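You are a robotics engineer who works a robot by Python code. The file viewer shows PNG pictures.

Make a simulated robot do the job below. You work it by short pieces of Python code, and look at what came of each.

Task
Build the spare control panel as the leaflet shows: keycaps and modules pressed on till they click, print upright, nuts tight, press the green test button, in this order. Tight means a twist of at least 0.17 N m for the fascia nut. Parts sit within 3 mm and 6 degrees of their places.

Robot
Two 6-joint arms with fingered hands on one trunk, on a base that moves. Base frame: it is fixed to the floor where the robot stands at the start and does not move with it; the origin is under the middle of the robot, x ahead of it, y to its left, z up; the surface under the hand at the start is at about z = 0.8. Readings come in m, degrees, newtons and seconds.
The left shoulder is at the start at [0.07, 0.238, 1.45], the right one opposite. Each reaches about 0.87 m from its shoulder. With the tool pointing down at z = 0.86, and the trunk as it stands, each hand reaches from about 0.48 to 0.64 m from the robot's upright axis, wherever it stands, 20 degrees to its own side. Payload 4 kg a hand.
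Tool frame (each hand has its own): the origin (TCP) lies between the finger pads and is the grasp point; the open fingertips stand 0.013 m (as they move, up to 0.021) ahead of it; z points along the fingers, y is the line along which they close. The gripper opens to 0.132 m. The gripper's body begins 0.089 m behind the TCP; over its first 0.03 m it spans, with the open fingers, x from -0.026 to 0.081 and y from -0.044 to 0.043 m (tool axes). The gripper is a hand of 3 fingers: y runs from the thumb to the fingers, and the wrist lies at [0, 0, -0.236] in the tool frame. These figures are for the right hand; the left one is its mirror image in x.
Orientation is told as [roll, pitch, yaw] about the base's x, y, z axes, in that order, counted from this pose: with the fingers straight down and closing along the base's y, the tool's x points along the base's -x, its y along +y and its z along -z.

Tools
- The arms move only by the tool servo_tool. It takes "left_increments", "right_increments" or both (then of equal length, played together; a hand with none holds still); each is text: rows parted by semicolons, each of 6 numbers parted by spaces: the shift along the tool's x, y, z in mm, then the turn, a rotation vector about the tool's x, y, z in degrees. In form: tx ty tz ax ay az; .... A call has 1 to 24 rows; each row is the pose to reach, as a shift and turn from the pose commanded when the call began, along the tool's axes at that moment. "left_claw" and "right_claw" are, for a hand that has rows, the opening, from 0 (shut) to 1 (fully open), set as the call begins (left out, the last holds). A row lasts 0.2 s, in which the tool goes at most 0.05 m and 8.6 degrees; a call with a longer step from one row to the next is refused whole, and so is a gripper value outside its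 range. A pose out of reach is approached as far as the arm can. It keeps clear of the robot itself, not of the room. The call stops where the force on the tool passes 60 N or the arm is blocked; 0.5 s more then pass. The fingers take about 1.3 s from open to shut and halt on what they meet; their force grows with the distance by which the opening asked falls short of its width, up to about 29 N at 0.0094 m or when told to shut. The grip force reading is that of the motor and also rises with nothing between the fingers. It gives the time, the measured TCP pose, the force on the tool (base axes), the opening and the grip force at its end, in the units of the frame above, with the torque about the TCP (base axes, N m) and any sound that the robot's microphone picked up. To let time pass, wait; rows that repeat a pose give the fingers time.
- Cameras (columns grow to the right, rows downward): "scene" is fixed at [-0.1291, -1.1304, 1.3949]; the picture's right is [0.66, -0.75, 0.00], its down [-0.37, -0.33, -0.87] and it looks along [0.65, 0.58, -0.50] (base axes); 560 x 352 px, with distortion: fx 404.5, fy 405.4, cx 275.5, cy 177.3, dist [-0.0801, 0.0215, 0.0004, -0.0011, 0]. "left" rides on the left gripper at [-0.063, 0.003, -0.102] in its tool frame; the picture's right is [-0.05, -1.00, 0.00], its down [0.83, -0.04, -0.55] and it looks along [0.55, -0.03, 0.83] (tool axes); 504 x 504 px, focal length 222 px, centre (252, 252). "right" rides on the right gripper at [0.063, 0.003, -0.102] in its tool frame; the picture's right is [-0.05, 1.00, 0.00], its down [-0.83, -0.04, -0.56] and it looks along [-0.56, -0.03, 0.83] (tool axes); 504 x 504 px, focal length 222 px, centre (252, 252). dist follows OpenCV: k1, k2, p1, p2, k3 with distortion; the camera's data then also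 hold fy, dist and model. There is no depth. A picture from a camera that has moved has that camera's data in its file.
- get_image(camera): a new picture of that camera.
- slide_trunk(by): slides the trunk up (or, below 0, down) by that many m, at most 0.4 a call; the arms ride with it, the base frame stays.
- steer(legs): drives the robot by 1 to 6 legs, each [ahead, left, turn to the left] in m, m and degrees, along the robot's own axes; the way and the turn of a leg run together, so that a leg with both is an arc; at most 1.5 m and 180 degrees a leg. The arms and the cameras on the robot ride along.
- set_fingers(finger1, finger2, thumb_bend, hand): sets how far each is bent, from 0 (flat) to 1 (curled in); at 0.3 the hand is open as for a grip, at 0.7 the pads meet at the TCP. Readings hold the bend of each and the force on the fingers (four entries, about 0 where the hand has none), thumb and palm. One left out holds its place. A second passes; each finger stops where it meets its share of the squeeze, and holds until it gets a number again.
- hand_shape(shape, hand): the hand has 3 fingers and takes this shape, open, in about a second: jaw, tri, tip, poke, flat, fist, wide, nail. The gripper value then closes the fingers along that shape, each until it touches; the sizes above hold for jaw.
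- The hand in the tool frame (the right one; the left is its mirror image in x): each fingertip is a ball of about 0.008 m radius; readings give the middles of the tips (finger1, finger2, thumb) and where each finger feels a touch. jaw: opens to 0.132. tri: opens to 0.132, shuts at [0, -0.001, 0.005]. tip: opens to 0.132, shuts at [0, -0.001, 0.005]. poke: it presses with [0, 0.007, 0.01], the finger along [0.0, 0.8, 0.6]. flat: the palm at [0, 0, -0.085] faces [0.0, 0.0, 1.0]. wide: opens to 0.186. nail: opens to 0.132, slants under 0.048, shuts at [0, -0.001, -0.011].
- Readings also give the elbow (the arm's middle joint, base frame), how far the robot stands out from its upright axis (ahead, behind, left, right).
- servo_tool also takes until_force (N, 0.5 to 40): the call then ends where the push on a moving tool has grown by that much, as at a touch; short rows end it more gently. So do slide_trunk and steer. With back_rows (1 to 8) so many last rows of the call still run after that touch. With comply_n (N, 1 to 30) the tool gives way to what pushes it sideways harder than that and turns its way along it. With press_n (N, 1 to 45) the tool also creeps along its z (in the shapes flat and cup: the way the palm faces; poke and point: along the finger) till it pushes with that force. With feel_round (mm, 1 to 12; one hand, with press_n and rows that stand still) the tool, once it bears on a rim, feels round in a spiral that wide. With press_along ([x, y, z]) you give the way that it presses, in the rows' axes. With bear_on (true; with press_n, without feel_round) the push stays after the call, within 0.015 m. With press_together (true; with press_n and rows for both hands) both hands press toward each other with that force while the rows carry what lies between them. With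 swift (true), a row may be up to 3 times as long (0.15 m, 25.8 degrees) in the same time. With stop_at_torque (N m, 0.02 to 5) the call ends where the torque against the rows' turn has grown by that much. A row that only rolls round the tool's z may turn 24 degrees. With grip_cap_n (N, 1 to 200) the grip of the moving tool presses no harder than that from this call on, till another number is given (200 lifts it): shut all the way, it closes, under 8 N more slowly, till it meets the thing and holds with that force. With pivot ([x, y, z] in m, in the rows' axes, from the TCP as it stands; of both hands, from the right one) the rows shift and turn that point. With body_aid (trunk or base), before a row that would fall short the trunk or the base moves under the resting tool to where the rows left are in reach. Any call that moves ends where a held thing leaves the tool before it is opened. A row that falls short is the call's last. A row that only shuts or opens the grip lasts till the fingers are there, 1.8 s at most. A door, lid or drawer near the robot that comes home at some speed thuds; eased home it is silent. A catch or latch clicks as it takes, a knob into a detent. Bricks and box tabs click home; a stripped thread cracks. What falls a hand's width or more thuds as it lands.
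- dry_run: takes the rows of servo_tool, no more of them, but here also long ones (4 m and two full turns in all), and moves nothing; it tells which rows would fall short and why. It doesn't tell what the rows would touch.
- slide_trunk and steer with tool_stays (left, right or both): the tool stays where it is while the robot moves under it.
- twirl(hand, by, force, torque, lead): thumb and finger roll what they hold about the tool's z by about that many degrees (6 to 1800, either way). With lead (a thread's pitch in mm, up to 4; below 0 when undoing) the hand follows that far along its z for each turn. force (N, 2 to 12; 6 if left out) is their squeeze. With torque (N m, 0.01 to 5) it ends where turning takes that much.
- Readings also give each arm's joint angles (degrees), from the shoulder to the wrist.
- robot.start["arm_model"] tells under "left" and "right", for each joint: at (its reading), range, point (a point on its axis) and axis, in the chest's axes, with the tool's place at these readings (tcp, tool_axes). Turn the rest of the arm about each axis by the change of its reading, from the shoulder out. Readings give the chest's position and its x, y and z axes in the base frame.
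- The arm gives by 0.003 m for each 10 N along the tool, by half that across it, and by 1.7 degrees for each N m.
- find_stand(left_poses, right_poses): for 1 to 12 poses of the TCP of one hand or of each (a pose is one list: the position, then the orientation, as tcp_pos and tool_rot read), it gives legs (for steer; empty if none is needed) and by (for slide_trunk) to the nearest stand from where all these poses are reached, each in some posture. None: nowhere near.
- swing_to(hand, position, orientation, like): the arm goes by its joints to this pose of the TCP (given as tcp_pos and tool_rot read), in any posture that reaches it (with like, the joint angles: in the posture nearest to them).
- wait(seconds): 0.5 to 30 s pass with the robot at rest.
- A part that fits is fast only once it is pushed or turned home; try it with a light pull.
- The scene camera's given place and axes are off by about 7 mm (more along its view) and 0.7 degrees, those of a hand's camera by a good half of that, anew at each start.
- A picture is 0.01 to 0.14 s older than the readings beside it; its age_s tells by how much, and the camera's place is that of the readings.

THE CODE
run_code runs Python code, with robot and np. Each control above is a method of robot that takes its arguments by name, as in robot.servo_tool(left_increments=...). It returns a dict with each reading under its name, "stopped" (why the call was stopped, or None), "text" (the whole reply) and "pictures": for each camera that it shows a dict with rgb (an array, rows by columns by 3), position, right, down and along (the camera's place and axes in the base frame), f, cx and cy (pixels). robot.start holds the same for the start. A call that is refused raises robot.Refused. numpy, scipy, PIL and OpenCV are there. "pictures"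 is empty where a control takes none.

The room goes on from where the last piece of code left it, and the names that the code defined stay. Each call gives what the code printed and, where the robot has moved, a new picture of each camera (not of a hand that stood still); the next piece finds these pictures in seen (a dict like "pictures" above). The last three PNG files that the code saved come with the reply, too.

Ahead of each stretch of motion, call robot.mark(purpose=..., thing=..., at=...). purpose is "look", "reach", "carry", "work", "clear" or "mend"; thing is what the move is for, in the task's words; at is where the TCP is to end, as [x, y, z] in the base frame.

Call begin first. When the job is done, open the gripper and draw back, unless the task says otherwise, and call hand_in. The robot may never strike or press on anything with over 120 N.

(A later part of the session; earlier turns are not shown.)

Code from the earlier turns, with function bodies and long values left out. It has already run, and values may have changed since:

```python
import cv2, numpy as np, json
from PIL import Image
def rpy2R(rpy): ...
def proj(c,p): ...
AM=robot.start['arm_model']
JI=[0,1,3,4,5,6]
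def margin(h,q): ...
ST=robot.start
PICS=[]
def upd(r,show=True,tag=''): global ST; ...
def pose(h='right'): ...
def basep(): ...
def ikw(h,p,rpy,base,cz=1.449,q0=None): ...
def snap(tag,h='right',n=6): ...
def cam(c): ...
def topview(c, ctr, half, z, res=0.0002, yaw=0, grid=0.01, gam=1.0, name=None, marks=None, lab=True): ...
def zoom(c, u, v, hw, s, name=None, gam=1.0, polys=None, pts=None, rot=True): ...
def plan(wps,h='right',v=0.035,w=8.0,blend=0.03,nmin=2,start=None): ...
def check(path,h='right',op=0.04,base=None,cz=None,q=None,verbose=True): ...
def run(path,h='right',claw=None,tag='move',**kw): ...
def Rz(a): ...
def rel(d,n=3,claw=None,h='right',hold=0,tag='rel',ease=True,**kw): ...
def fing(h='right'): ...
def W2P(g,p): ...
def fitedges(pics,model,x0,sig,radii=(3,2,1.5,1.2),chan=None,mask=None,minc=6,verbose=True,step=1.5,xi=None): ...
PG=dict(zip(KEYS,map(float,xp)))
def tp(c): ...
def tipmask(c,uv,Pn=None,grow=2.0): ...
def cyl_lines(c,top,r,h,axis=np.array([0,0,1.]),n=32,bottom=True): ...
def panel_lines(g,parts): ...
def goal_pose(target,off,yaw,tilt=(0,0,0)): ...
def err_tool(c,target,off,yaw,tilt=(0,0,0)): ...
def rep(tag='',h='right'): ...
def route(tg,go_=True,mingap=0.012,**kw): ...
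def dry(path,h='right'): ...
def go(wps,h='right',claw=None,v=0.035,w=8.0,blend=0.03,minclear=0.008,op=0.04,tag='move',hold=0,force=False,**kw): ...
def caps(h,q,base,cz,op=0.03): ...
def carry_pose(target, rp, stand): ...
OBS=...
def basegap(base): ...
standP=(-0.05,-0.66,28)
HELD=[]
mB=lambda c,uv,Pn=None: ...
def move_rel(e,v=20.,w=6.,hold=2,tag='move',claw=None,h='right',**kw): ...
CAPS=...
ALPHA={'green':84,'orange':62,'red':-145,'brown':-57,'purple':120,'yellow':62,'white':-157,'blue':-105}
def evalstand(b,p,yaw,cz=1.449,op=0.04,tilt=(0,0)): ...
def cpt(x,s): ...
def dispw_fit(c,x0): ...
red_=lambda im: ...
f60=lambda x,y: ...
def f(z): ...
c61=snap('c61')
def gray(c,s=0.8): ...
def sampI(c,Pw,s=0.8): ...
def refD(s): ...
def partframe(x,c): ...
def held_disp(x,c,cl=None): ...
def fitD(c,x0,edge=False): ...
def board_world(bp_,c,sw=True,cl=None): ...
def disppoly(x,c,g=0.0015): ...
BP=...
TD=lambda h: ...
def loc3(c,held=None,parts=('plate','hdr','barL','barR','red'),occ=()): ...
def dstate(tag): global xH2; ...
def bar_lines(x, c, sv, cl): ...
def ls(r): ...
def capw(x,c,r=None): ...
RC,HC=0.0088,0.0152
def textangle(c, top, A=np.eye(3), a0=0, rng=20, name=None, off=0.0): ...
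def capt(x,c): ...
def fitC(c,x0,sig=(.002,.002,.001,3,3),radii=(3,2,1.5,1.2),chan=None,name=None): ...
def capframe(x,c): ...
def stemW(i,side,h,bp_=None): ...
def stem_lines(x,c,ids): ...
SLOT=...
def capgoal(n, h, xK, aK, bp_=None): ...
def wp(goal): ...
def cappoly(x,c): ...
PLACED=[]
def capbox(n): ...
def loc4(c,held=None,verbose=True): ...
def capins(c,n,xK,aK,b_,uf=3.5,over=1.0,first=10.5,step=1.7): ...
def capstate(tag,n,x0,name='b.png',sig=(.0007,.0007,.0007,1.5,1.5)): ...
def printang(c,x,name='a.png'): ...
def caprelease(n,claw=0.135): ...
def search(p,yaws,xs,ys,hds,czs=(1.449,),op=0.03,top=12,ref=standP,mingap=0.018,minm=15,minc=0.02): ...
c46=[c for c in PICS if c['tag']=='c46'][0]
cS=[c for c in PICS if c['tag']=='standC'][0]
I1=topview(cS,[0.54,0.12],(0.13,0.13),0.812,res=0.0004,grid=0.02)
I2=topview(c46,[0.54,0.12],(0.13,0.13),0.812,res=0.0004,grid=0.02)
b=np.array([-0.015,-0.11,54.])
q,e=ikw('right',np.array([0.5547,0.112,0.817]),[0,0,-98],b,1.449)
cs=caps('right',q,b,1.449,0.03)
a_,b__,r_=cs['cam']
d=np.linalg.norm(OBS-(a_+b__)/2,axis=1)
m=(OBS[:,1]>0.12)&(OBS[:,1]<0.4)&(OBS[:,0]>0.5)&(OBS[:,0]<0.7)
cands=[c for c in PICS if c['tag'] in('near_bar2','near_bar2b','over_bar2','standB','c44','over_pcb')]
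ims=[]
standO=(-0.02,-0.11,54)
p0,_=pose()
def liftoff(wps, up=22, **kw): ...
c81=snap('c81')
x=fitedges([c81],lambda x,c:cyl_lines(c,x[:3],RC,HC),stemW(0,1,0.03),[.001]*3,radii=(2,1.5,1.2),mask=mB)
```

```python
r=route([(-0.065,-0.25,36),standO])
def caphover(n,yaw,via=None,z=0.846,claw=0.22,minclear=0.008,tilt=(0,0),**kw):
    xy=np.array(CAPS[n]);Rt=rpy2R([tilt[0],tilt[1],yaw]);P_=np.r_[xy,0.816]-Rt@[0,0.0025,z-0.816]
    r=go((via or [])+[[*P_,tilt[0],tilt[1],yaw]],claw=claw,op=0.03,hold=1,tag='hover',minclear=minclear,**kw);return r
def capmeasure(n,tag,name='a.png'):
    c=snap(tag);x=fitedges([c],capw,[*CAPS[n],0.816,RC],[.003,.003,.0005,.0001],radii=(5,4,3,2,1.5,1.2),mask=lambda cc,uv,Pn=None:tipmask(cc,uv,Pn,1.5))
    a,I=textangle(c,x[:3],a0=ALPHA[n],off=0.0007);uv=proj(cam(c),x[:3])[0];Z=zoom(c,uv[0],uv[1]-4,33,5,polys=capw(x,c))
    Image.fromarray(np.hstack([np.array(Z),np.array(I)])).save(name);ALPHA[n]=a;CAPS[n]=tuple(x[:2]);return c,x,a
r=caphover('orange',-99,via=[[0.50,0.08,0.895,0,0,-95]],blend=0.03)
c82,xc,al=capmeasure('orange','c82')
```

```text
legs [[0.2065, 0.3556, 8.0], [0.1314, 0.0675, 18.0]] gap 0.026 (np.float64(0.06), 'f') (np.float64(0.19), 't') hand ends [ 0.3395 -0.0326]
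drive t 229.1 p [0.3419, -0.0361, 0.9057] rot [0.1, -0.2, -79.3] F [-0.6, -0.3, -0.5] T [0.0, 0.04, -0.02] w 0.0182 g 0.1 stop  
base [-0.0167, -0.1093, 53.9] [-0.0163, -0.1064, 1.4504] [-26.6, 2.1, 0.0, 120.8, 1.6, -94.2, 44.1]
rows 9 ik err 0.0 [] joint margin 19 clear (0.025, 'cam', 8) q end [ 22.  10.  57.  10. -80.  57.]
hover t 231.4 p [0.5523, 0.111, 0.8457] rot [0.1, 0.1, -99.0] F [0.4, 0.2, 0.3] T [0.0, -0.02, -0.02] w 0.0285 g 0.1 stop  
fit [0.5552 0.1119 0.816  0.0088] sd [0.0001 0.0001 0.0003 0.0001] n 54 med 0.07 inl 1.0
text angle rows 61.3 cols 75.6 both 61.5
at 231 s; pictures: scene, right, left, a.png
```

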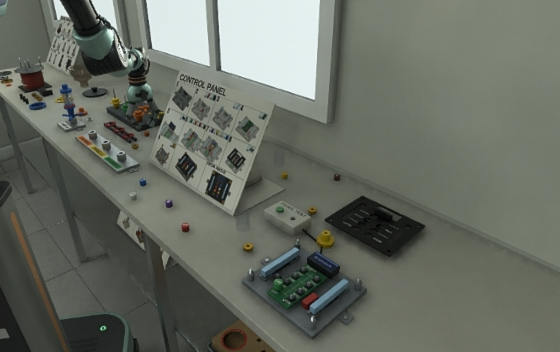

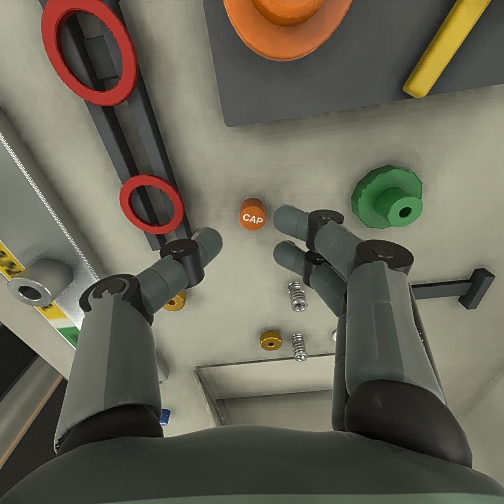

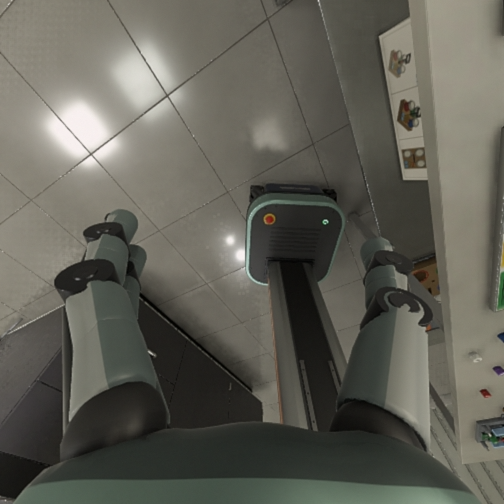

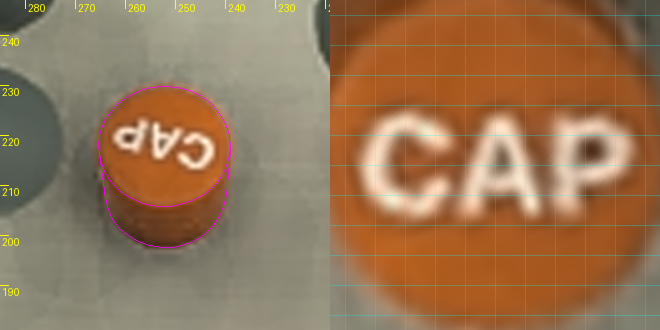

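```python
OFFC=np.array([0,0.0026,0.0014])
def capdown(c,x,yaw,tag,tilt=(0,0,0),off=None):
    off=OFFC if off is None else off
    e=err_tool(c,x[:3],off,yaw,tilt);print('down',e.round(2));r=move_rel(e,v=14,hold=1,tag='down')
    c2=snap(tag);xk=fitC(c2,np.r_[off,tilt[:2]],sig=(.002,.002,.001,0.2,0.2));return c2,xk
def capclose(n,c,xk,tag,cap=11,off=None):
    off=OFFC if off is None else off
    d=(xk[:3]-off)*1000;d[np.abs(d)<0.5]=0;print('shift',d.round(2))
    r=rel(d,n=1,claw=0.02,hold=2,tag='close',grip_cap_n=cap);fing()
    c2=snap(tag);x=fitC(c2,np.r_[off+[0,0.0003,-0.0005],xk[3]+1.0,xk[4]],name='b.png',sig=(.001,.001,.0007,2,2))
    o,A=capframe(x,c2);a,I=textangle(c2,o,A,a0=ALPHA[n]-ST['right_tool_rot'][2],name='a.png',off=0.0007,rng=15)
    HELD[:]=[(np.array([0,0.003,0.005]),np.array([0,0.003,0.007]),0.009)];return c2,x,a
c83,xk=capdown(c82,xc,-99.6,'c83')
c84,xK,aK=capclose('orange',c83,xk,'c84');print('place yaw',PG['yaw']-aK)
```

```text
down [ 1.32  0.06 28.33  0.1  -0.1   0.6 ]
down t 232.6 p [0.551, 0.1126, 0.8171] rot [0.1, 0.0, -99.4] F [0.2, 0.7, 0.1] T [-0.02, 0.01, -0.03] w 0.0285 g 0.0 stop  
cap [0.14 3.46 0.37] [-0.14 -0.02] n 102 med 0.06
shift [ 0.    0.86 -1.03]
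close t 233.6 p [0.5536, 0.112, 0.819] rot [0.1, 0.0, -99.4] F [-0.8, -0.6, 0.4] T [-0.01, -0.02, -0.02] w 0.0063 g 6.7 stop  {'right_mean force': [-0.19, 0.1, 0.08], 'right_touch': [[0.0074, 0.0077, 0.0061], [-0.0066, 0.0073, 0.0055], [0.001, -0.0082, 0.0052]]}
tips [[0.0111, 0.0125, 0.0064], [-0.0121, 0.0122, 0.0065], [0.0003, -0.0148, 0.0052]] bend [0.67, 0.68, 0.68] ff [1.3, 0.9, 0.1, 0.0, 2.6, 0.0]
cap [0.54 0.85 1.85] [-0.67 -0.13] n 52 med 0.08
text angle rows 160.0 cols 161.9 both 160.0
place yaw -164.3405314830792
at 234 s; pictures: scene, right, b.png, a.png
```

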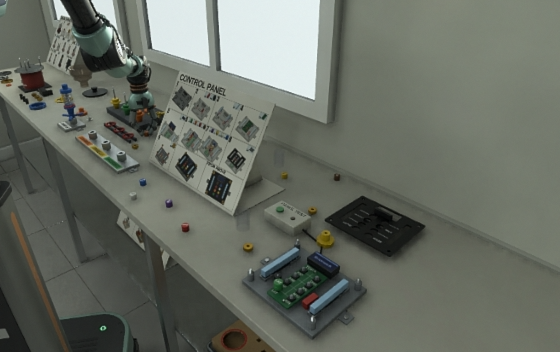

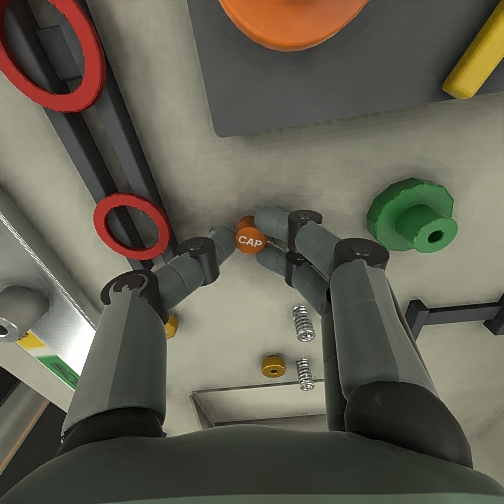

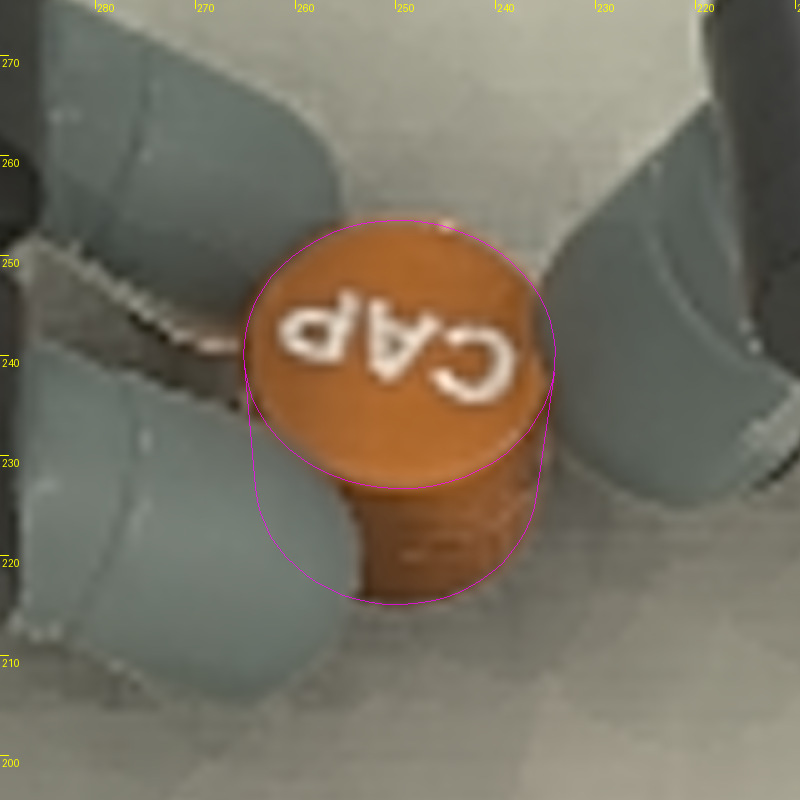

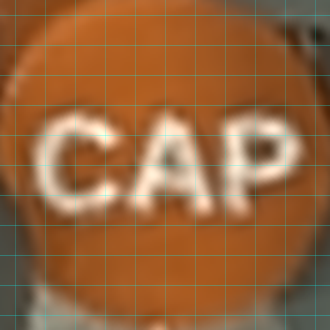

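```python
r=robot.wait(seconds=0.5);upd(r,False);rep('wait','right');fing()
c84=snap('c84b');xK=fitC(c84,xK,name='b.png',sig=(.001,.001,.0007,2,2))
o,A=capframe(xK,c84);aK,I=textangle(c84,o,A,a0=160,name='a.png',off=0.0007,rng=15);print('place yaw',PG['yaw']-aK)
```

```text
wait t 234.1 p [0.5537, 0.1119, 0.8187] rot [0.1, 0.0, -99.4] F [0.2, -0.3, 0.5] T [-0.03, -0.03, 0.03] w 0.0093 g 10.9 stop  {'right_mean force': [-0.23, -0.32, -0.14], 'right_touch': [[0.007, 0.0067, 0.0048], [-0.0066, 0.0061, 0.0049], [0.0013, -0.0071, 0.0042]]}
tips [[0.0119, 0.011, 0.0057], [-0.0123, 0.0105, 0.0051], [-0.0004, -0.0135, 0.0045]] bend [0.68, 0.69, 0.66] ff [4.3, 4.7, 0.0, 0.0, 8.8, 0.1]
cap [0.41 0.91 1.37] [ 0.81 -0.18] n 44 med 0.08
text angle rows 159.2 cols 158.3 both 159.2
place yaw -163.55668057406575
at 234 s; pictures: scene, b.png, a.png
```

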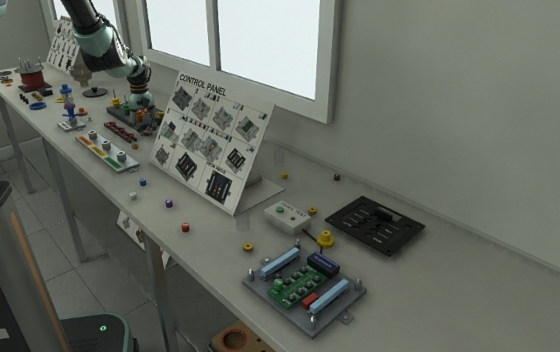

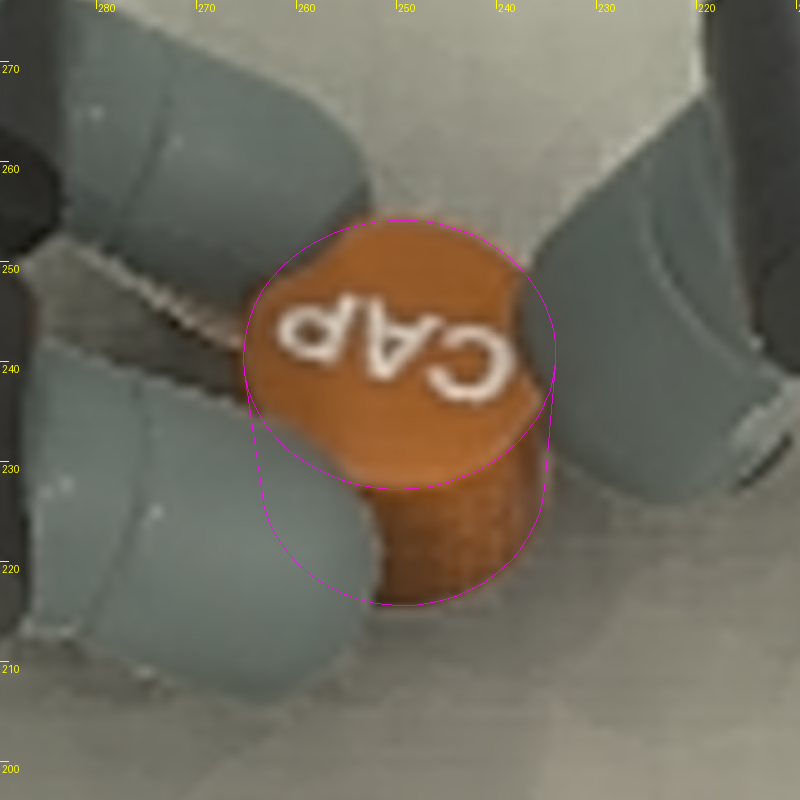

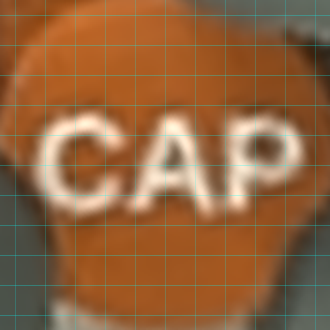

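```python
def capcarry(n,legs,via=None,z=0.895,up=24,minclear=0.008):
    W=wp(capgoal(n,0.0265,xK*[1,1,1,0.5,0.5],aK));robot.mark(purpose='carry',thing=n+' keycap',at=[float(W[0]),float(W[1]),0.8435])
    cp=carry_pose([W[0],W[1],z],[0,0,W[5]],legs[-1]);print('carry pose',np.round(cp,3))
    r=liftoff((via or [])+[cp],up=up,op=0.012,blend=0.03,minclear=minclear);return W
W=capcarry('orange',[standP],via=[[0.51,0.085,0.89,0,0,-108]])
c85=snap('c85');xK=fitC(c85,xK,name='b.png',sig=(.001,.001,.0007,2,2));o,A=capframe(xK,c85);aK2,I=textangle(c85,o,A,a0=aK,name='a.png',off=0.0007,rng=15)
route([(-0.065,-0.25,36),standP],go_=False)
```

```text
carry pose [   0.357   -0.039    0.895    0.       0.    -137.6  ]
rows 12 ik err 0.0 [] joint margin 20 clear (0.01, 'cam', 0) q end [-25.   6. 117.   6. -92. 104.]
lift t 236.8 p [0.3523, -0.0391, 0.8989] rot [0.1, -0.3, -138.0] F [-0.5, 0.5, 0.3] T [0.02, 0.0, 0.0] w 0.0093 g 10.5 stop  {'right_touch': [[0.0081, 0.0075, 0.005], [-0.0073, 0.0063, 0.0053], [0.0006, -0.0072, 0.0034]]}
cap [0.69 0.96 1.05] [ 1.5  -0.18] n 44 med 0.08
text angle rows 158.5 cols 175.5 both 158.5
legs [[-0.133, -0.066, -17.9], [-0.2047, -0.3559, -8.0]] gap 0.024 (np.float64(0.057), 'f') (np.float64(0.188), 't') hand ends [ 0.3138 -0.7579]
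at 237 s; pictures: scene, right, b.png, a.png
```

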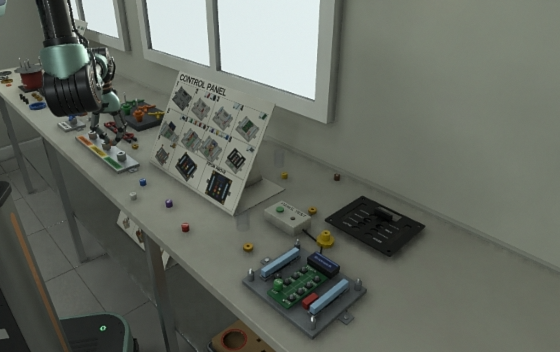

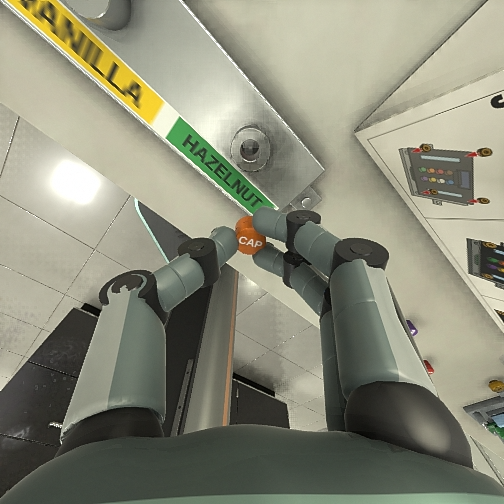

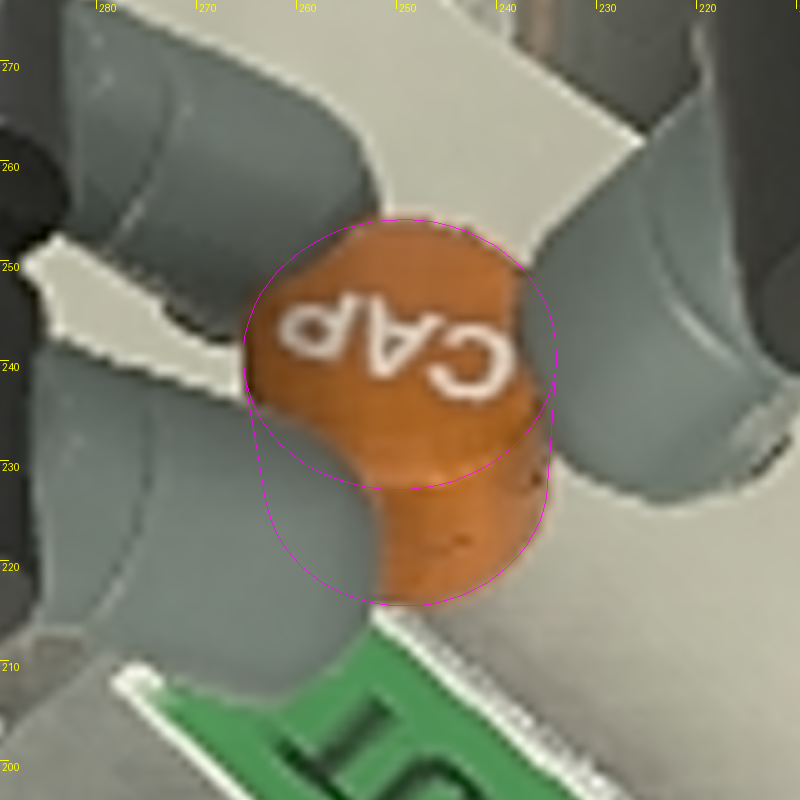

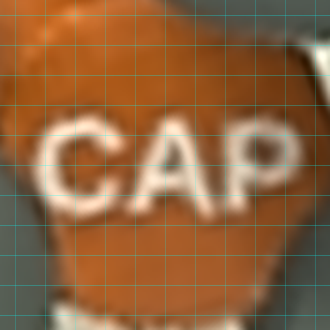

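```python
r=route([(-0.065,-0.25,36),standP])
def capapproach(n,tag,h=0.0265):
    global xK,aK
    c=snap(tag+'a');b=loc4(c,cappoly(xK,c));xK=fitC(c,xK,radii=(2,1.5,1.2),sig=(.0004,.0004,.0004,1,1))
    e=err_tool(c,*capgoal(n,h,xK,aK,BP));print('to hover',e.round(2))
    n_=int(max(3,np.ceil(np.linalg.norm(e[:3])/20*1.5),np.ceil(np.linalg.norm(e[3:])/6)));u=np.sin(np.linspace(0,1,n_+1)[1:]*np.pi/2)**1.2;lat=np.clip(u*1.5,0,1)
    p_,R_=tp(c);dn=R_.T@[0,0,-1.];ez=(e[:3]@dn)*dn;el=e[:3]-ez
    rows=[np.r_[el*l+ez*t,e[3:]*l] for t,l in zip(u,lat)];rows+=rows[-1:]*2
    r=robot.servo_tool(right_increments=';'.join(' '.join('%.2f'%z for z in x) for x in rows));upd(r,False);rep('hover','right')
    return caplook(n,tag,h)
def caplook(n,tag,h=0.0265):
    global xK
    c,x,b=capstate(tag,n,xK,sig=(.0004,.0004,.0004,1,1));xK=x;a=printang(c,x)
    print('err',err_tool(c,*capgoal(n,h,xK,aK,b)).round(2));gaps(c,n,b);return c,b,a
def gaps(c,n,b):
    t,off,yaw,tilt=capgoal(n,0.0145,xK,aK,b);pt,Rt=goal_pose(t,off,yaw,tilt);T=pt+c['tips']@Rt.T;out=[]
    for m,(i,s) in SLOT.items():
        if m==n: continue
        q=stemW(i,s,0,b);d=np.linalg.norm((T-q)[:,:2],axis=1)*1000-8-(8.8 if m in PLACED else 3.4)
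        if d.min()<6: out.append((m,int(d.argmin()),round(float(d.min()),1)))
    print('finger gaps',out,'ball heights',((T[:,2]-PG['zp'])*1000).round(1))
aK=(aK+aK2)/2
c86,b_,a=capapproach('orange','c86')
zoom(c86,250,200,(150,130),3.3,polys=panel_lines(PG,c86['parts'])+board_world(b_,c86),name='c.png',gam=0.8)
```

```text
legs [[-0.133, -0.066, -17.9], [-0.2047, -0.3559, -8.0]] gap 0.024 (np.float64(0.057), 'f') (np.float64(0.188), 't') hand ends [ 0.3138 -0.7579]
drive t 240.8 p [0.3155, -0.7611, 0.8977] rot [-0.3, -0.3, -163.6] F [0.9, -0.4, 1.1] T [0.01, 0.03, -0.02] w 0.0093 g 11.1 stop  {'right_touch': [[0.0076, 0.0077, 0.006], [-0.007, 0.0064, 0.0053], [-0.0006, -0.0077, 0.0034]]}
base [-0.053, -0.662, 28.0] [-0.0479, -0.6631, 1.4498] [-25.3, 5.7, 0.0, 118.3, 5.3, -93.1, 104.2]
loc dp [0.44 0.06 0.77] [-0.    0.03  0.02] n 653 med 0.22
board [0.27 0.37 0.78] -0.36
cap [0.67 0.94 0.97] [1.73 0.95] n 42 med 0.12
to hover [ 1.2  -1.19 42.97 -2.05 -0.61 -0.55]
hover t 242.1 p [0.3164, -0.7578, 0.8567] rot [2.0, -0.7, -163.2] F [-0.5, -0.8, 0.0] T [0.0, 0.02, 0.02] w 0.0093 g 10.4 stop  {'right_mean force': [-0.27, -0.68, -0.31], 'right_touch': [[0.0079, 0.0071, 0.0042], [-0.0068, 0.0063, 0.005], [0.0002, -0.0073, 0.0041]]}
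cap [0.76 1.02 0.69] [2.32 0.9 ] n 37 med 0.08
loc dp [ 0.38 -0.51 -1.03] [0.   0.11 0.05] n 584 med 0.25
board [0.14 0.41 0.39] -0.4
top-stem [ 0.11  0.59 42.15] foot-stem [ 0.09  0.69 26.95] tilt [ 0.  -0.4] tool axes [-0.04  0.32]
text angle rows -0.7 cols 16.1 both -0.7
err [-0.31  0.49  0.48 -0.36 -0.09 -0.1 ]
finger gaps [('green', 1, 3.7), ('red', 0, -0.2)] ball heights [25.7 25.9 25.3]
at 242 s; pictures: scene, right, left, b.png, a.png, c.png
```

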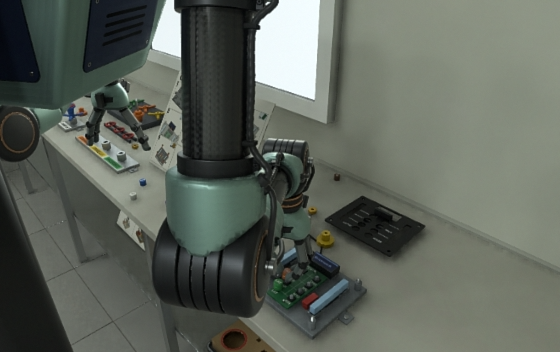

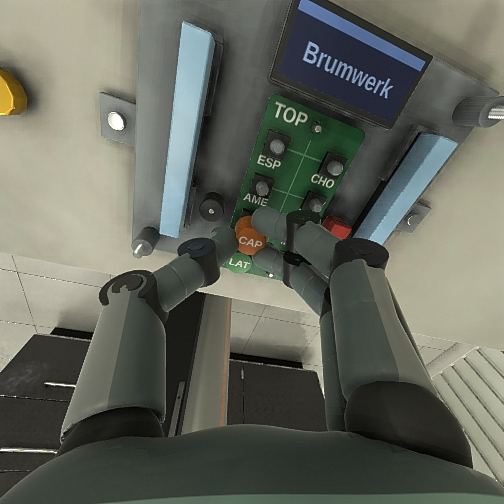

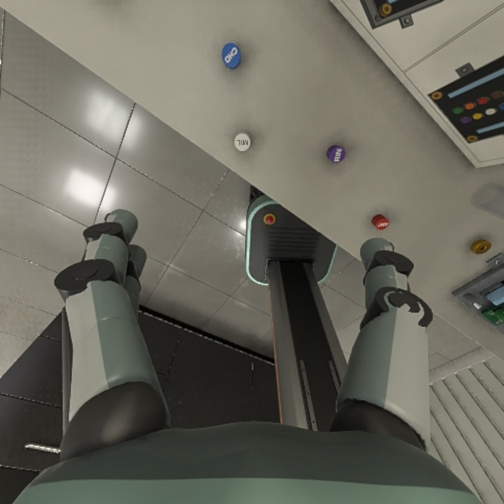

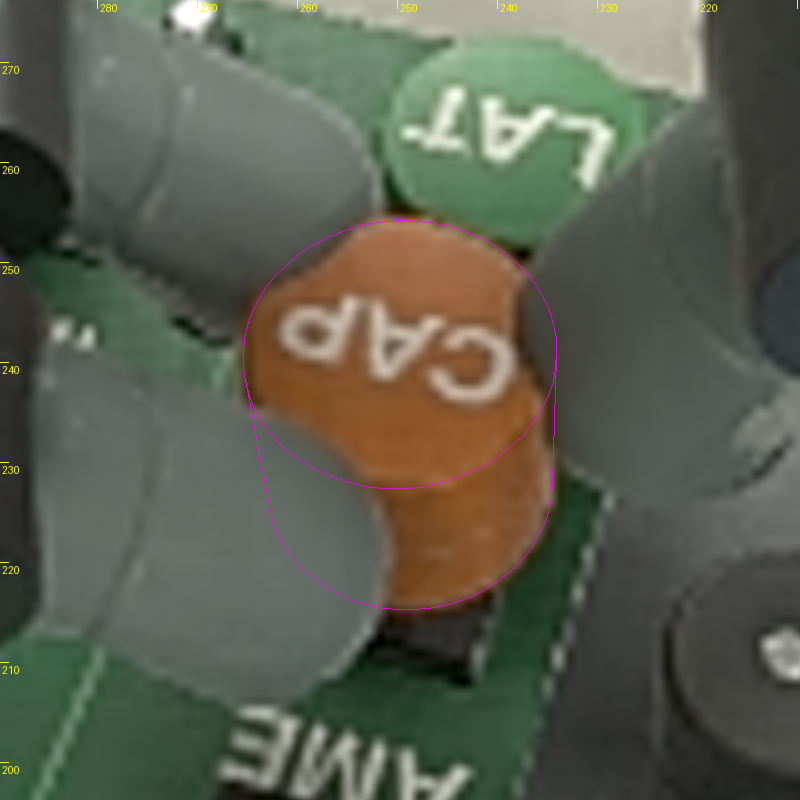

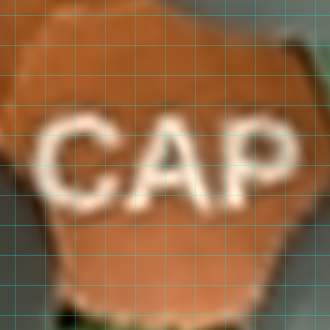

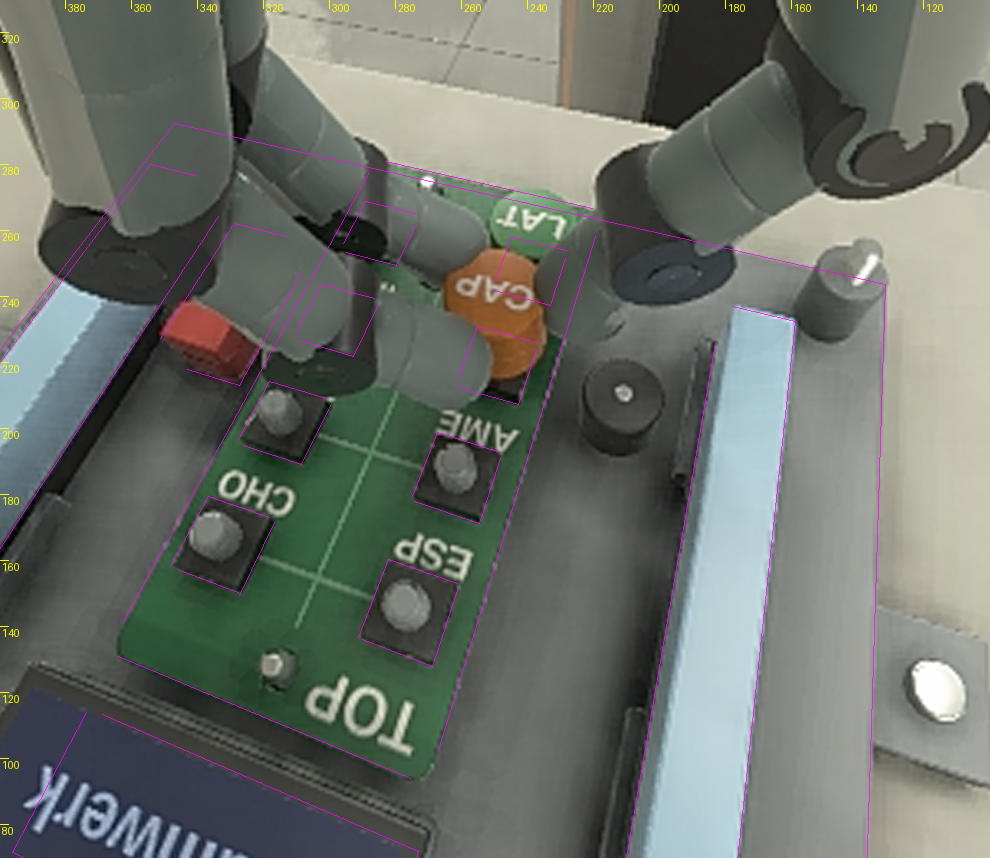

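```python
BP=np.r_[b_[:2],BP[2],b_[3]]
r=capins(c86,'orange',xK,aK,b_)
c87,xK2,b_=capstate('c87','orange',xK);a=printang(c87,xK2)
```

```text
height 12.2 first row [-0.28  0.45  1.68 -0.35 -0.1   0.29]
insert t 244.4 p [0.3151, -0.7588, 0.8464] rot [2.0, -0.7, -163.2] F [-0.9, -0.2, 1.5] T [-0.01, -0.02, -0.02] w 0.0094 g 11.1 stop stopped in row 8 (right hand): the force on the tool changed by as much as  {'right_touch': [[0.0071, 0.0074, 0.0055], [-0.0065, 0.0065, 0.0049], [0.0005, -0.0065, 0.0037]]}
tips [[0.0118, 0.0093, 0.0049], [-0.0118, 0.009, 0.005], [-0.0004, -0.0135, 0.0045]] bend [0.69, 0.69, 0.66] ff [6.2, 5.9, 0.0, 0.0, 9.8, 0.0]
cap [0.88 0.97 0.18] [2.04 0.87] n 36 med 0.08
loc dp [ 1.35  0.   -1.26] [ 0.05  0.14 -0.05] n 551 med 0.22
board [0.09 0.08 0.19] 0.03
top-stem [-0.18  0.11 32.13] foot-stem [-0.18  0.15 16.93] tilt [-0.  -0.1] tool axes [-0.36  0.36]
text angle rows -1.5 cols 16.9 both -1.6
at 244 s; pictures: scene, right, b.png, a.png
```

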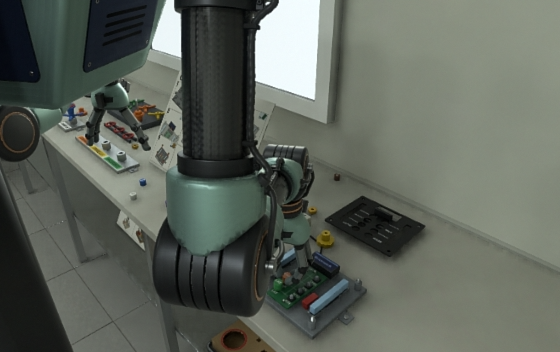

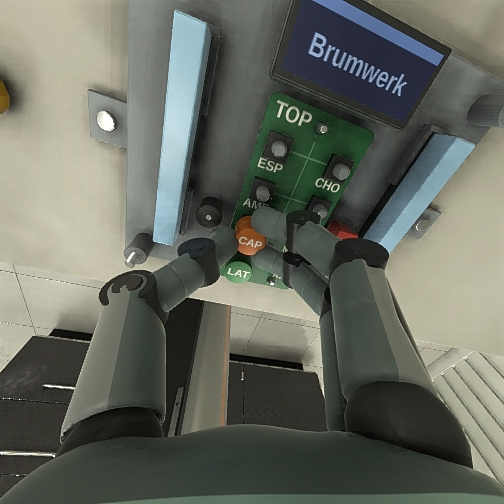

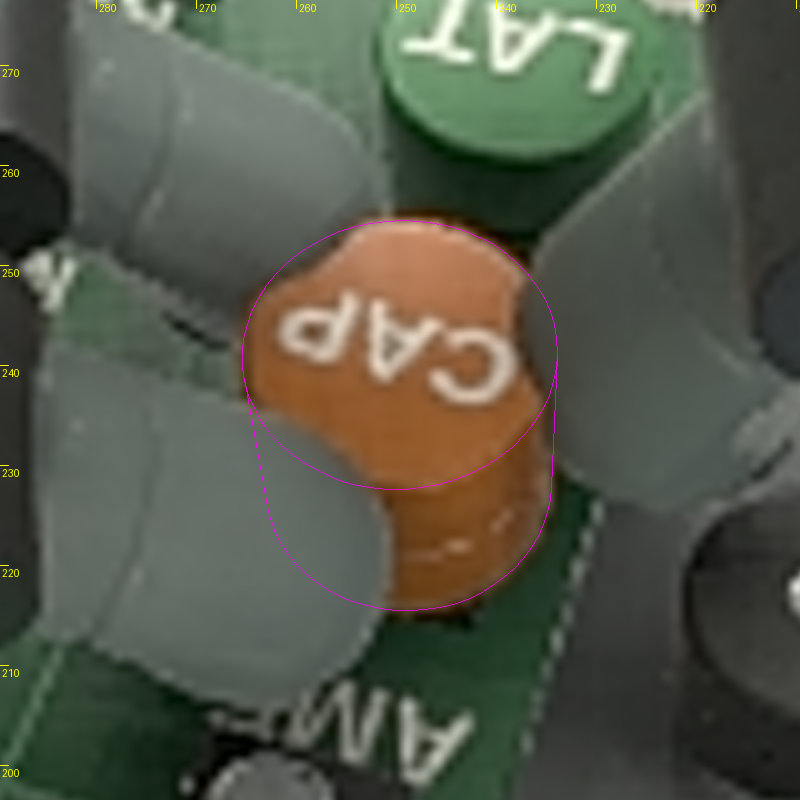

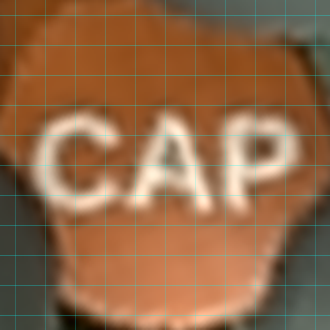

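```python
def cappress(n,tag,N=10,rows=4,turn=0.0):
    global xK2,b_
    p0,_=pose();robot.mark(purpose='work',thing=n+' keycap',at=[float(p0[0]),float(p0[1]),float(p0[2]-0.002)])
    r=robot.servo_tool(right_increments=';'.join(['0 0 0 0 0 %.2f'%turn]*rows),press_n=N);upd(r,False);rep('press','right');fing()
    c,xK2,b_=capstate(tag,n,xK2);a=printang(c,xK2);return r.get('heard'),a
hd,a=cappress('orange','c88')
if hd=='snap' and abs(a)<4: r=caprelease('orange')
```

```text
press t 245.4 p [0.3173, -0.7573, 0.842] rot [2.2, -0.9, -163.4] F [-0.4, 0.6, 8.3] T [-0.01, -0.01, -0.03] w 0.0093 g 11.6 stop  {'right_mean force': [-0.13, 0.06, 6.48], 'right_touch': [[0.0073, 0.0076, 0.0049], [-0.0074, 0.0063, 0.005], [0.0002, -0.0071, 0.0031]], 'heard': 'snap'}
tips [[0.0123, 0.0096, 0.005], [-0.0118, 0.009, 0.005], [0.0001, -0.0142, 0.0032]] bend [0.69, 0.69, 0.66] ff [6.7, 7.1, 0.0, 0.1, 11.5, 0.1]
cap [ 0.54  0.8  -0.34] [1.8  1.14] n 41 med 0.06
loc dp [-0.78 -1.47  0.97] [-0.02  0.05 -0.05] n 545 med 0.22
board [0.09 0.06 0.15] 0.12
top-stem [-0.47  0.25 30.48] foot-stem [-0.38  0.17 15.28] tilt [-0.3  0.3] tool axes [-0.55  0.29]
text angle rows -1.8 cols 15.9 both -1.8
release t 246.3 p [0.3147, -0.7574, 0.8427] rot [2.2, -1.0, -163.4] F [0.1, -0.2, 0.3] T [0.01, 0.0, -0.02] w 0.0158 g 0.0 stop  
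tips [[0.0123, 0.0133, 0.0051], [-0.0124, 0.0131, 0.0054], [-0.0001, -0.0165, 0.0043]] bend [0.67, 0.67, 0.64] ff [0.1, 0.0, 0.0, 0.1, 0.0, 0.0]
at 246 s; pictures: scene, right, b.png, a.png
```

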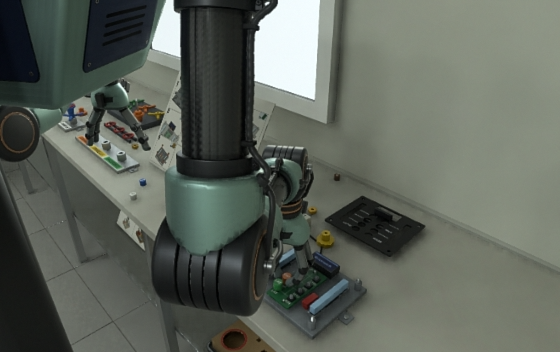

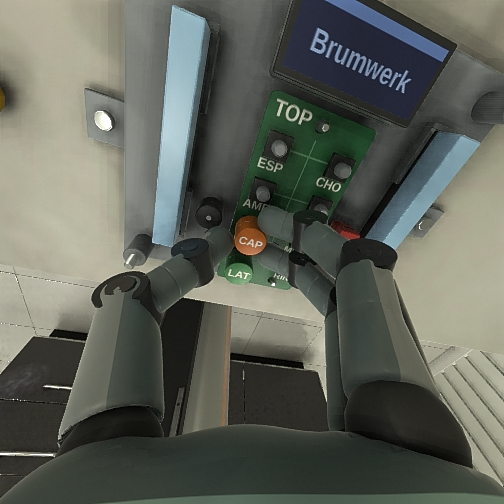

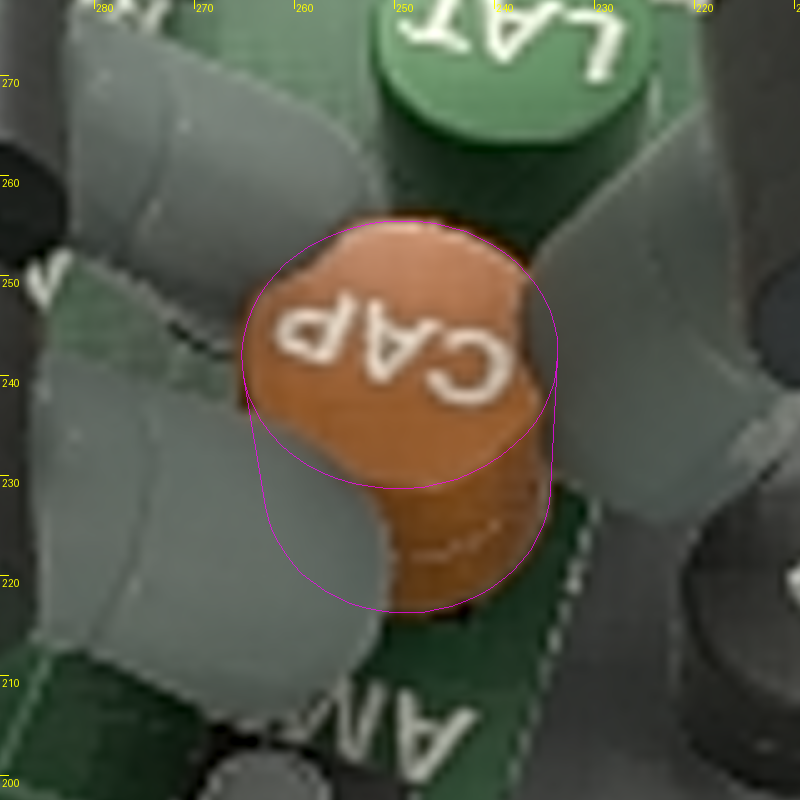

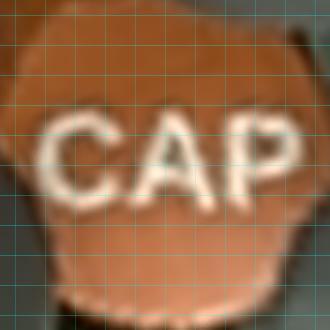

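```python
x=fitedges([c61],capw,[0.304,-0.448,0.816,RC],[.004,.004,.0003,.0001],radii=(6,5,4,3,2,1.5,1.2),mask=mB);CAPS['red']=tuple(x[:2]);a,I=textangle(c61,x[:3],a0=-145,off=0.0007,name='a.png');ALPHA['red']=a
b0,cz=basep()
for z in (0.818,0.85,0.88): print(evalstand(b0,[*CAPS['red'],z],-160,op=0.03))
print(AM['right'] if isinstance(AM,dict) and 'right' in AM else AM)
```

```text
fit [ 0.3052 -0.4485  0.816   0.0088] sd [0.0001 0.0001 0.0003 0.    ] n 49 med 0.11 inl 0.98
text angle rows -141.4 cols -139.8 both -141.3
(np.float64(96.0), 0, (np.float64(0.011), 'f'), np.float64(0.027), [9, -23, 59, -32, -72, 114])
(np.float64(130.1), 0, (np.float64(0.009), 'f'), np.float64(0.027), [5, -23, 69, -34, -78, 110])
(np.float64(163.2), 0, (np.float64(0.007), 't'), np.float64(0.027), [3, -23, 78, -38, -83, 106])
{'at': [-0.03, -9.47, 0.0, 115.1, -10.43, -114.64, -94.4], 'range': [[-66.0, 170.0], [-23.0, 147.0], [0.0, 0.0], [2.0, 144.0], [-164.0, 164.0], [-115.0, 115.0], [-172.0, 172.0]], 'point': [[0.0671, -0.168, 0.0006], [0.0671, -0.2378, 0.0006], [0.0673, -0.2219, -0.0943], [0.0975, -0.185, -0.3156], [0.2016, -0.1876, -0.2999], [0.3957, -0.2026, -0.2099], [0.3959, -0.2026, -0.2649]], 'axis': [[0.0, -1.0, -0.0001], [-1.0, 0.0, -0.0015], [0.0, 0.0, 0.0], [0.0002, -0.9864, -0.1646], [0.905, -0.0698, 0.4197], [-0.0767, -0.9971, -0.0004], [0.003, 0.0001, -1.0]], 'slides': [False, False, False, False, False, False, False], 'tcp': [0.3964, -0.2025, -0.4462], 'tool_axes': [[-1.0, 0.0, -0.003], [0.0, 1.0, 0.0001], [0.003, 0.0001, -1.0]]}
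at 246 s; pictures: a.png
```

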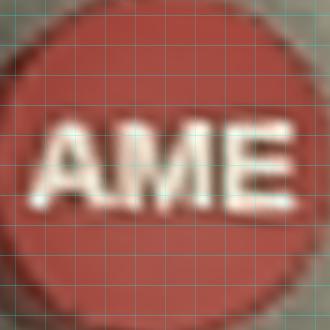

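```python
def ikm(p,yaw,b,cz=1.449,tilt=(0,0)):
    q,e=ikw('right',np.array(p),[tilt[0],tilt[1],yaw],np.array(b,float),cz);return q,e
def score(b,tg,cz=1.449):
    out=[]
    for p,yaws in tg:
        best=None
        for yw in yaws:
            q,e=ikm(p,yw,b,cz);m=margin('right',q) if e<1 else -1
            if best is None or m>best[0]: best=(m,yw,q)
        out.append(best)
    return out
sl=lambda n:[*stemW(*SLOT[n],0)[:2],0.843]
TG=[([*CAPS['red'],0.818],(-156,58)),(sl('red'),(-19.6,)),([*CAPS['purple'],0.818],(36,-40)),(sl('purple'),(-88,)),([*CAPS['white'],0.818],(-172,42)),([*CAPS['blue'],0.818],(-120,)),(sl('blue'),(-19.6,))]
res=[]
for x in (-0.05,-0.1,-0.15):
  for y in (-0.66,-0.6,-0.54):
    for hd in (44,50,56,62):
        s=score((x,y,hd),TG);print((x,y,hd),round(float(basegap(np.array([x,y,hd],float))),3),[round(t[0]) for t in s],s[1][2][JI].round().astype(int),s[3][2][JI].round().astype(int),s[5][2][3].round())
```

```text
(-0.05, -0.66, 44) 0.024 [3, 29, 3, 19, -1, -1, 26] [-37  27 111  22 -72 -17] [-47  26 115  19 -66  54] 27.0
(-0.05, -0.66, 50) 0.03 [8, 22, 7, 12, -1, -1, 17] [-44  34 112  26 -65  -7] [-54  31 116  21 -60  63] 27.0
(-0.05, -0.66, 56) 0.04 [13, 14, 12, 6, -1, -1, 9] [-52  39 113  28 -57   2] [-60  35 116  21 -53  72] 27.0
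(-0.05, -0.66, 62) 0.052 [19, 6, 17, -1, 10, -1, 1] [-60  43 113  27 -49  12] [-66  36 115  19 -46  80] 27.0
(-0.05, -0.6, 44) 0.028 [7, 20, 5, 10, -1, -1, 16] [-46  39 110  30 -61 -12] [-56  39 114  26 -55  60] 27.0
(-0.05, -0.6, 50) 0.035 [12, 12, 9, 3, 2, -1, 7] [-54  45 111  31 -53  -2] [-63  42 114  24 -47  69] 27.0
(-0.05, -0.6, 56) 0.044 [18, 4, 15, -1, 6, -1, -1] [-62  48 111  30 -44   8] [-66  43 113  22 -41  78] 27.0
(-0.05, -0.6, 62) 0.057 [24, -1, 20, -1, 11, 16, -1] [-66  50 110  27 -37  18] [-66  44 113  17 -35  89] 22.0
(-0.05, -0.54, 44) 0.033 [13, 10, 8, 1, -1, -1, 7] [-56  50 108  36 -48  -8] [-65  49 110  29 -41  66] 27.0
(-0.05, -0.54, 50) 0.039 [18, 2, 13, -1, 3, 8, -1] [-64  54 108  34 -39   3] [-66  51 110  25 -34  77] 27.0
(-0.05, -0.54, 56) 0.049 [24, -1, 18, -1, 8, 12, -1] [-66  56 108  29 -31  15] [-64  85 144 -83 -47 162] 44.0
(-0.05, -0.54, 62) 0.061 [30, -1, 24, -1, 13, 18, -1] [-66  97 125 -74 -32 148] [-65  85 144 -84 -46 161] 54.0
(-0.1, -0.66, 44) 0.074 [9, 35, -1, 25, -1, -1, 32] [-31  32 105  29 -72 -18] [-41  33 111  27 -67  54] 27.0
(-0.1, -0.66, 50) 0.08 [14, 27, 12, 17, -1, -1, 23] [-39  40 106  33 -64  -9] [-49  39 112  29 -59  64] 27.0
(-0.1, -0.66, 56) 0.09 [20, 18, 17, 9, -1, -1, 12] [-48  47 107  36 -55   1] [-57  44 112  29 -50  74] 27.0
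(-0.1, -0.66, 62) 0.102 [26, 8, 23, 1, -1, -1, 2] [-58  52 108  37 -45  11] [-65  47 112  27 -43  83] 27.0
(-0.1, -0.6, 44) 0.078 [13, 26, 10, 15, -1, -1, 23] [-40  43 105  37 -62 -15] [-51  45 109  33 -54  59] 27.0
(-0.1, -0.6, 50) 0.085 [19, 16, 15, 6, 7, -1, 12] [-50  50 105  40 -51  -5] [-60  50 110  33 -45  69] 27.0
(-0.1, -0.6, 56) 0.094 [25, 7, 20, -1, 11, -1, 1] [-59  56 106  40 -41   5] [-66  52 109  30 -37  79] 27.0
(-0.1, -0.6, 62) 0.107 [32, -1, 26, -1, 16, -1, -1] [-66  58 105  36 -32  16] [-66  55 110  23 -30  94] 2.0
(-0.1, -0.54, 44) 0.083 [19, 16, 13, 5, 4, -1, 13] [-50  54 102  44 -48 -13] [-61  56 106  39 -40  63] 27.0
(-0.1, -0.54, 50) 0.089 [25, 6, 18, -1, 8, -1, 2] [-60  59 102  45 -38  -3] [-66  58 106  35 -32  74] 32.0
(-0.1, -0.54, 56) 0.099 [32, -1, 24, -1, 13, 17, -1] [-66  62 102  41 -28   9] [-66  91 125 -85 -23 172] 32.0
(-0.1, -0.54, 62) 0.111 [38, -1, 31, -1, 19, 22, -1] [-60  83 117 -52   0 117] [-66  92 122   4  -7 137] 46.0
(-0.15, -0.66, 44) 0.124 [14, 42, -1, 31, -1, -1, 40] [-24  35  98  33 -73 -22] [-35  38 105  33 -67  52] 27.0
(-0.15, -0.66, 50) 0.13 [20, 33, -1, 21, -1, -1, 29] [-33  43 100  40 -64 -13] [-45  45 106  37 -58  62] 27.0
(-0.15, -0.66, 56) 0.14 [26, 22, 22, 12, -1, -1, 17] [-44  51 101  44 -54  -4] [-54  52 107  38 -48  72] 27.0
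(-0.15, -0.66, 62) 0.152 [32, 11, 27, 3, -1, -1, 6] [-55  58 101  47 -42   6] [-63  56 107  37 -38  82] 27.0
(-0.15, -0.6, 44) 0.128 [19, 33, 14, 21, -1, -1, 31] [-33  45  97  42 -63 -20] [-45  49 104  41 -55  55] 27.0
(-0.15, -0.6, 50) 0.135 [25, 22, 19, 11, -1, -1, 19] [-44  53  99  47 -52 -12] [-55  55 104  42 -44  65] 27.0
(-0.15, -0.6, 56) 0.144 [31, 11, 25, 1, 16, -1, 6] [-55  60  99  50 -40  -2] [-65  59 104  41 -34  76] 27.0
(-0.15, -0.6, 62) 0.157 [35, 0, 31, -1, 21, -1, -1] [-66  64  99  49 -29   8] [-61  83 133 -75 -26 162] 27.0
(-0.15, -0.54, 44) 0.133 [25, 24, 18, 11, 9, -1, 22] [-42  55  95  51 -51 -21] [-55  59 100  48 -41  55] 27.0
(-0.15, -0.54, 50) 0.139 [31, 12, 23, 1, 13, -1, 9] [-54  62  96  55 -39 -12] [-65  63 100  47 -30  66] 27.0
(-0.15, -0.54, 56) 0.149 [36, 0, 30, -1, 18, -1, -1] [-66  66  95  56 -27  -4] [-52  67 120 -90   4 164] 34.0
(-0.15, -0.54, 62) 0.161 [39, -1, 35, -1, 24, 27, -1] [ -53   73  113 -122    8  172] [-66 104 120 -76 -37 172] 32.0
at 246 s; pictures: none, as the robot has not moved
```

```python
standR=(-0.08,-0.655,52)
robot.mark(purpose='reach',thing='red keycap',at=[0.305,-0.4485,0.818])
p0,_=pose();r=liftoff([[p0[0]+0.008,p0[1]+0.012,0.885,0,0,-168]])
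r=route([standR])
r=caphover('red',-156.5,blend=0.03,via=[[0.303,-0.47,0.872,0,0,-155]])
c89,xc,al=capmeasure('red','c89');print('pick yaw',-19.6+al-PG['yaw']-BP[3])
```

```text
rows 5 ik err 0.0 [] joint margin 23 clear (0.169, 't', 4) q end [-22.   3. 114.   3. -92. 107.]
lift t 247.8 p [0.3229, -0.7478, 0.8863] rot [0.2, 0.1, -167.8] F [0.8, 0.3, -0.2] T [0.01, -0.01, 0.02] w 0.0191 g 0.0 stop  
legs [[-0.017, 0.0252, 24.0]] gap 0.025 (np.float64(0.082), 'f') (np.float64(0.189), 't') hand ends [ 0.2959 -0.5801]
drive t 249.6 p [0.2963, -0.5758, 0.8863] rot [0.3, -0.2, -143.4] F [0.3, -0.6, -0.4] T [-0.01, 0.01, -0.04] w 0.0192 g 0.0 stop  
base [-0.0789, -0.6528, 52.4] [-0.0761, -0.6521, 1.4505] [-22.8, 2.5, 0.0, 114.5, 2.1, -91.7, 106.8]
rows 5 ik err 0.0 [] joint margin 13 clear (0.061, 'f', 1) q end [ -2. -10.  88. -10. -86. 119.]
hover t 251.2 p [0.3015, -0.4447, 0.8461] rot [-0.1, 0.1, -156.5] F [0.7, -0.3, 1.3] T [0.0, 0.01, -0.02] w 0.0306 g 0.0 stop  
fit [ 0.3024 -0.4477  0.8159  0.0088] sd [0.0001 0.0001 0.0003 0.0001] n 54 med 0.09 inl 0.98
text angle rows -141.5 cols -141.1 both -141.5
pick yaw -156.49050355802868
at 251 s; pictures: scene, right, left, a.png
```

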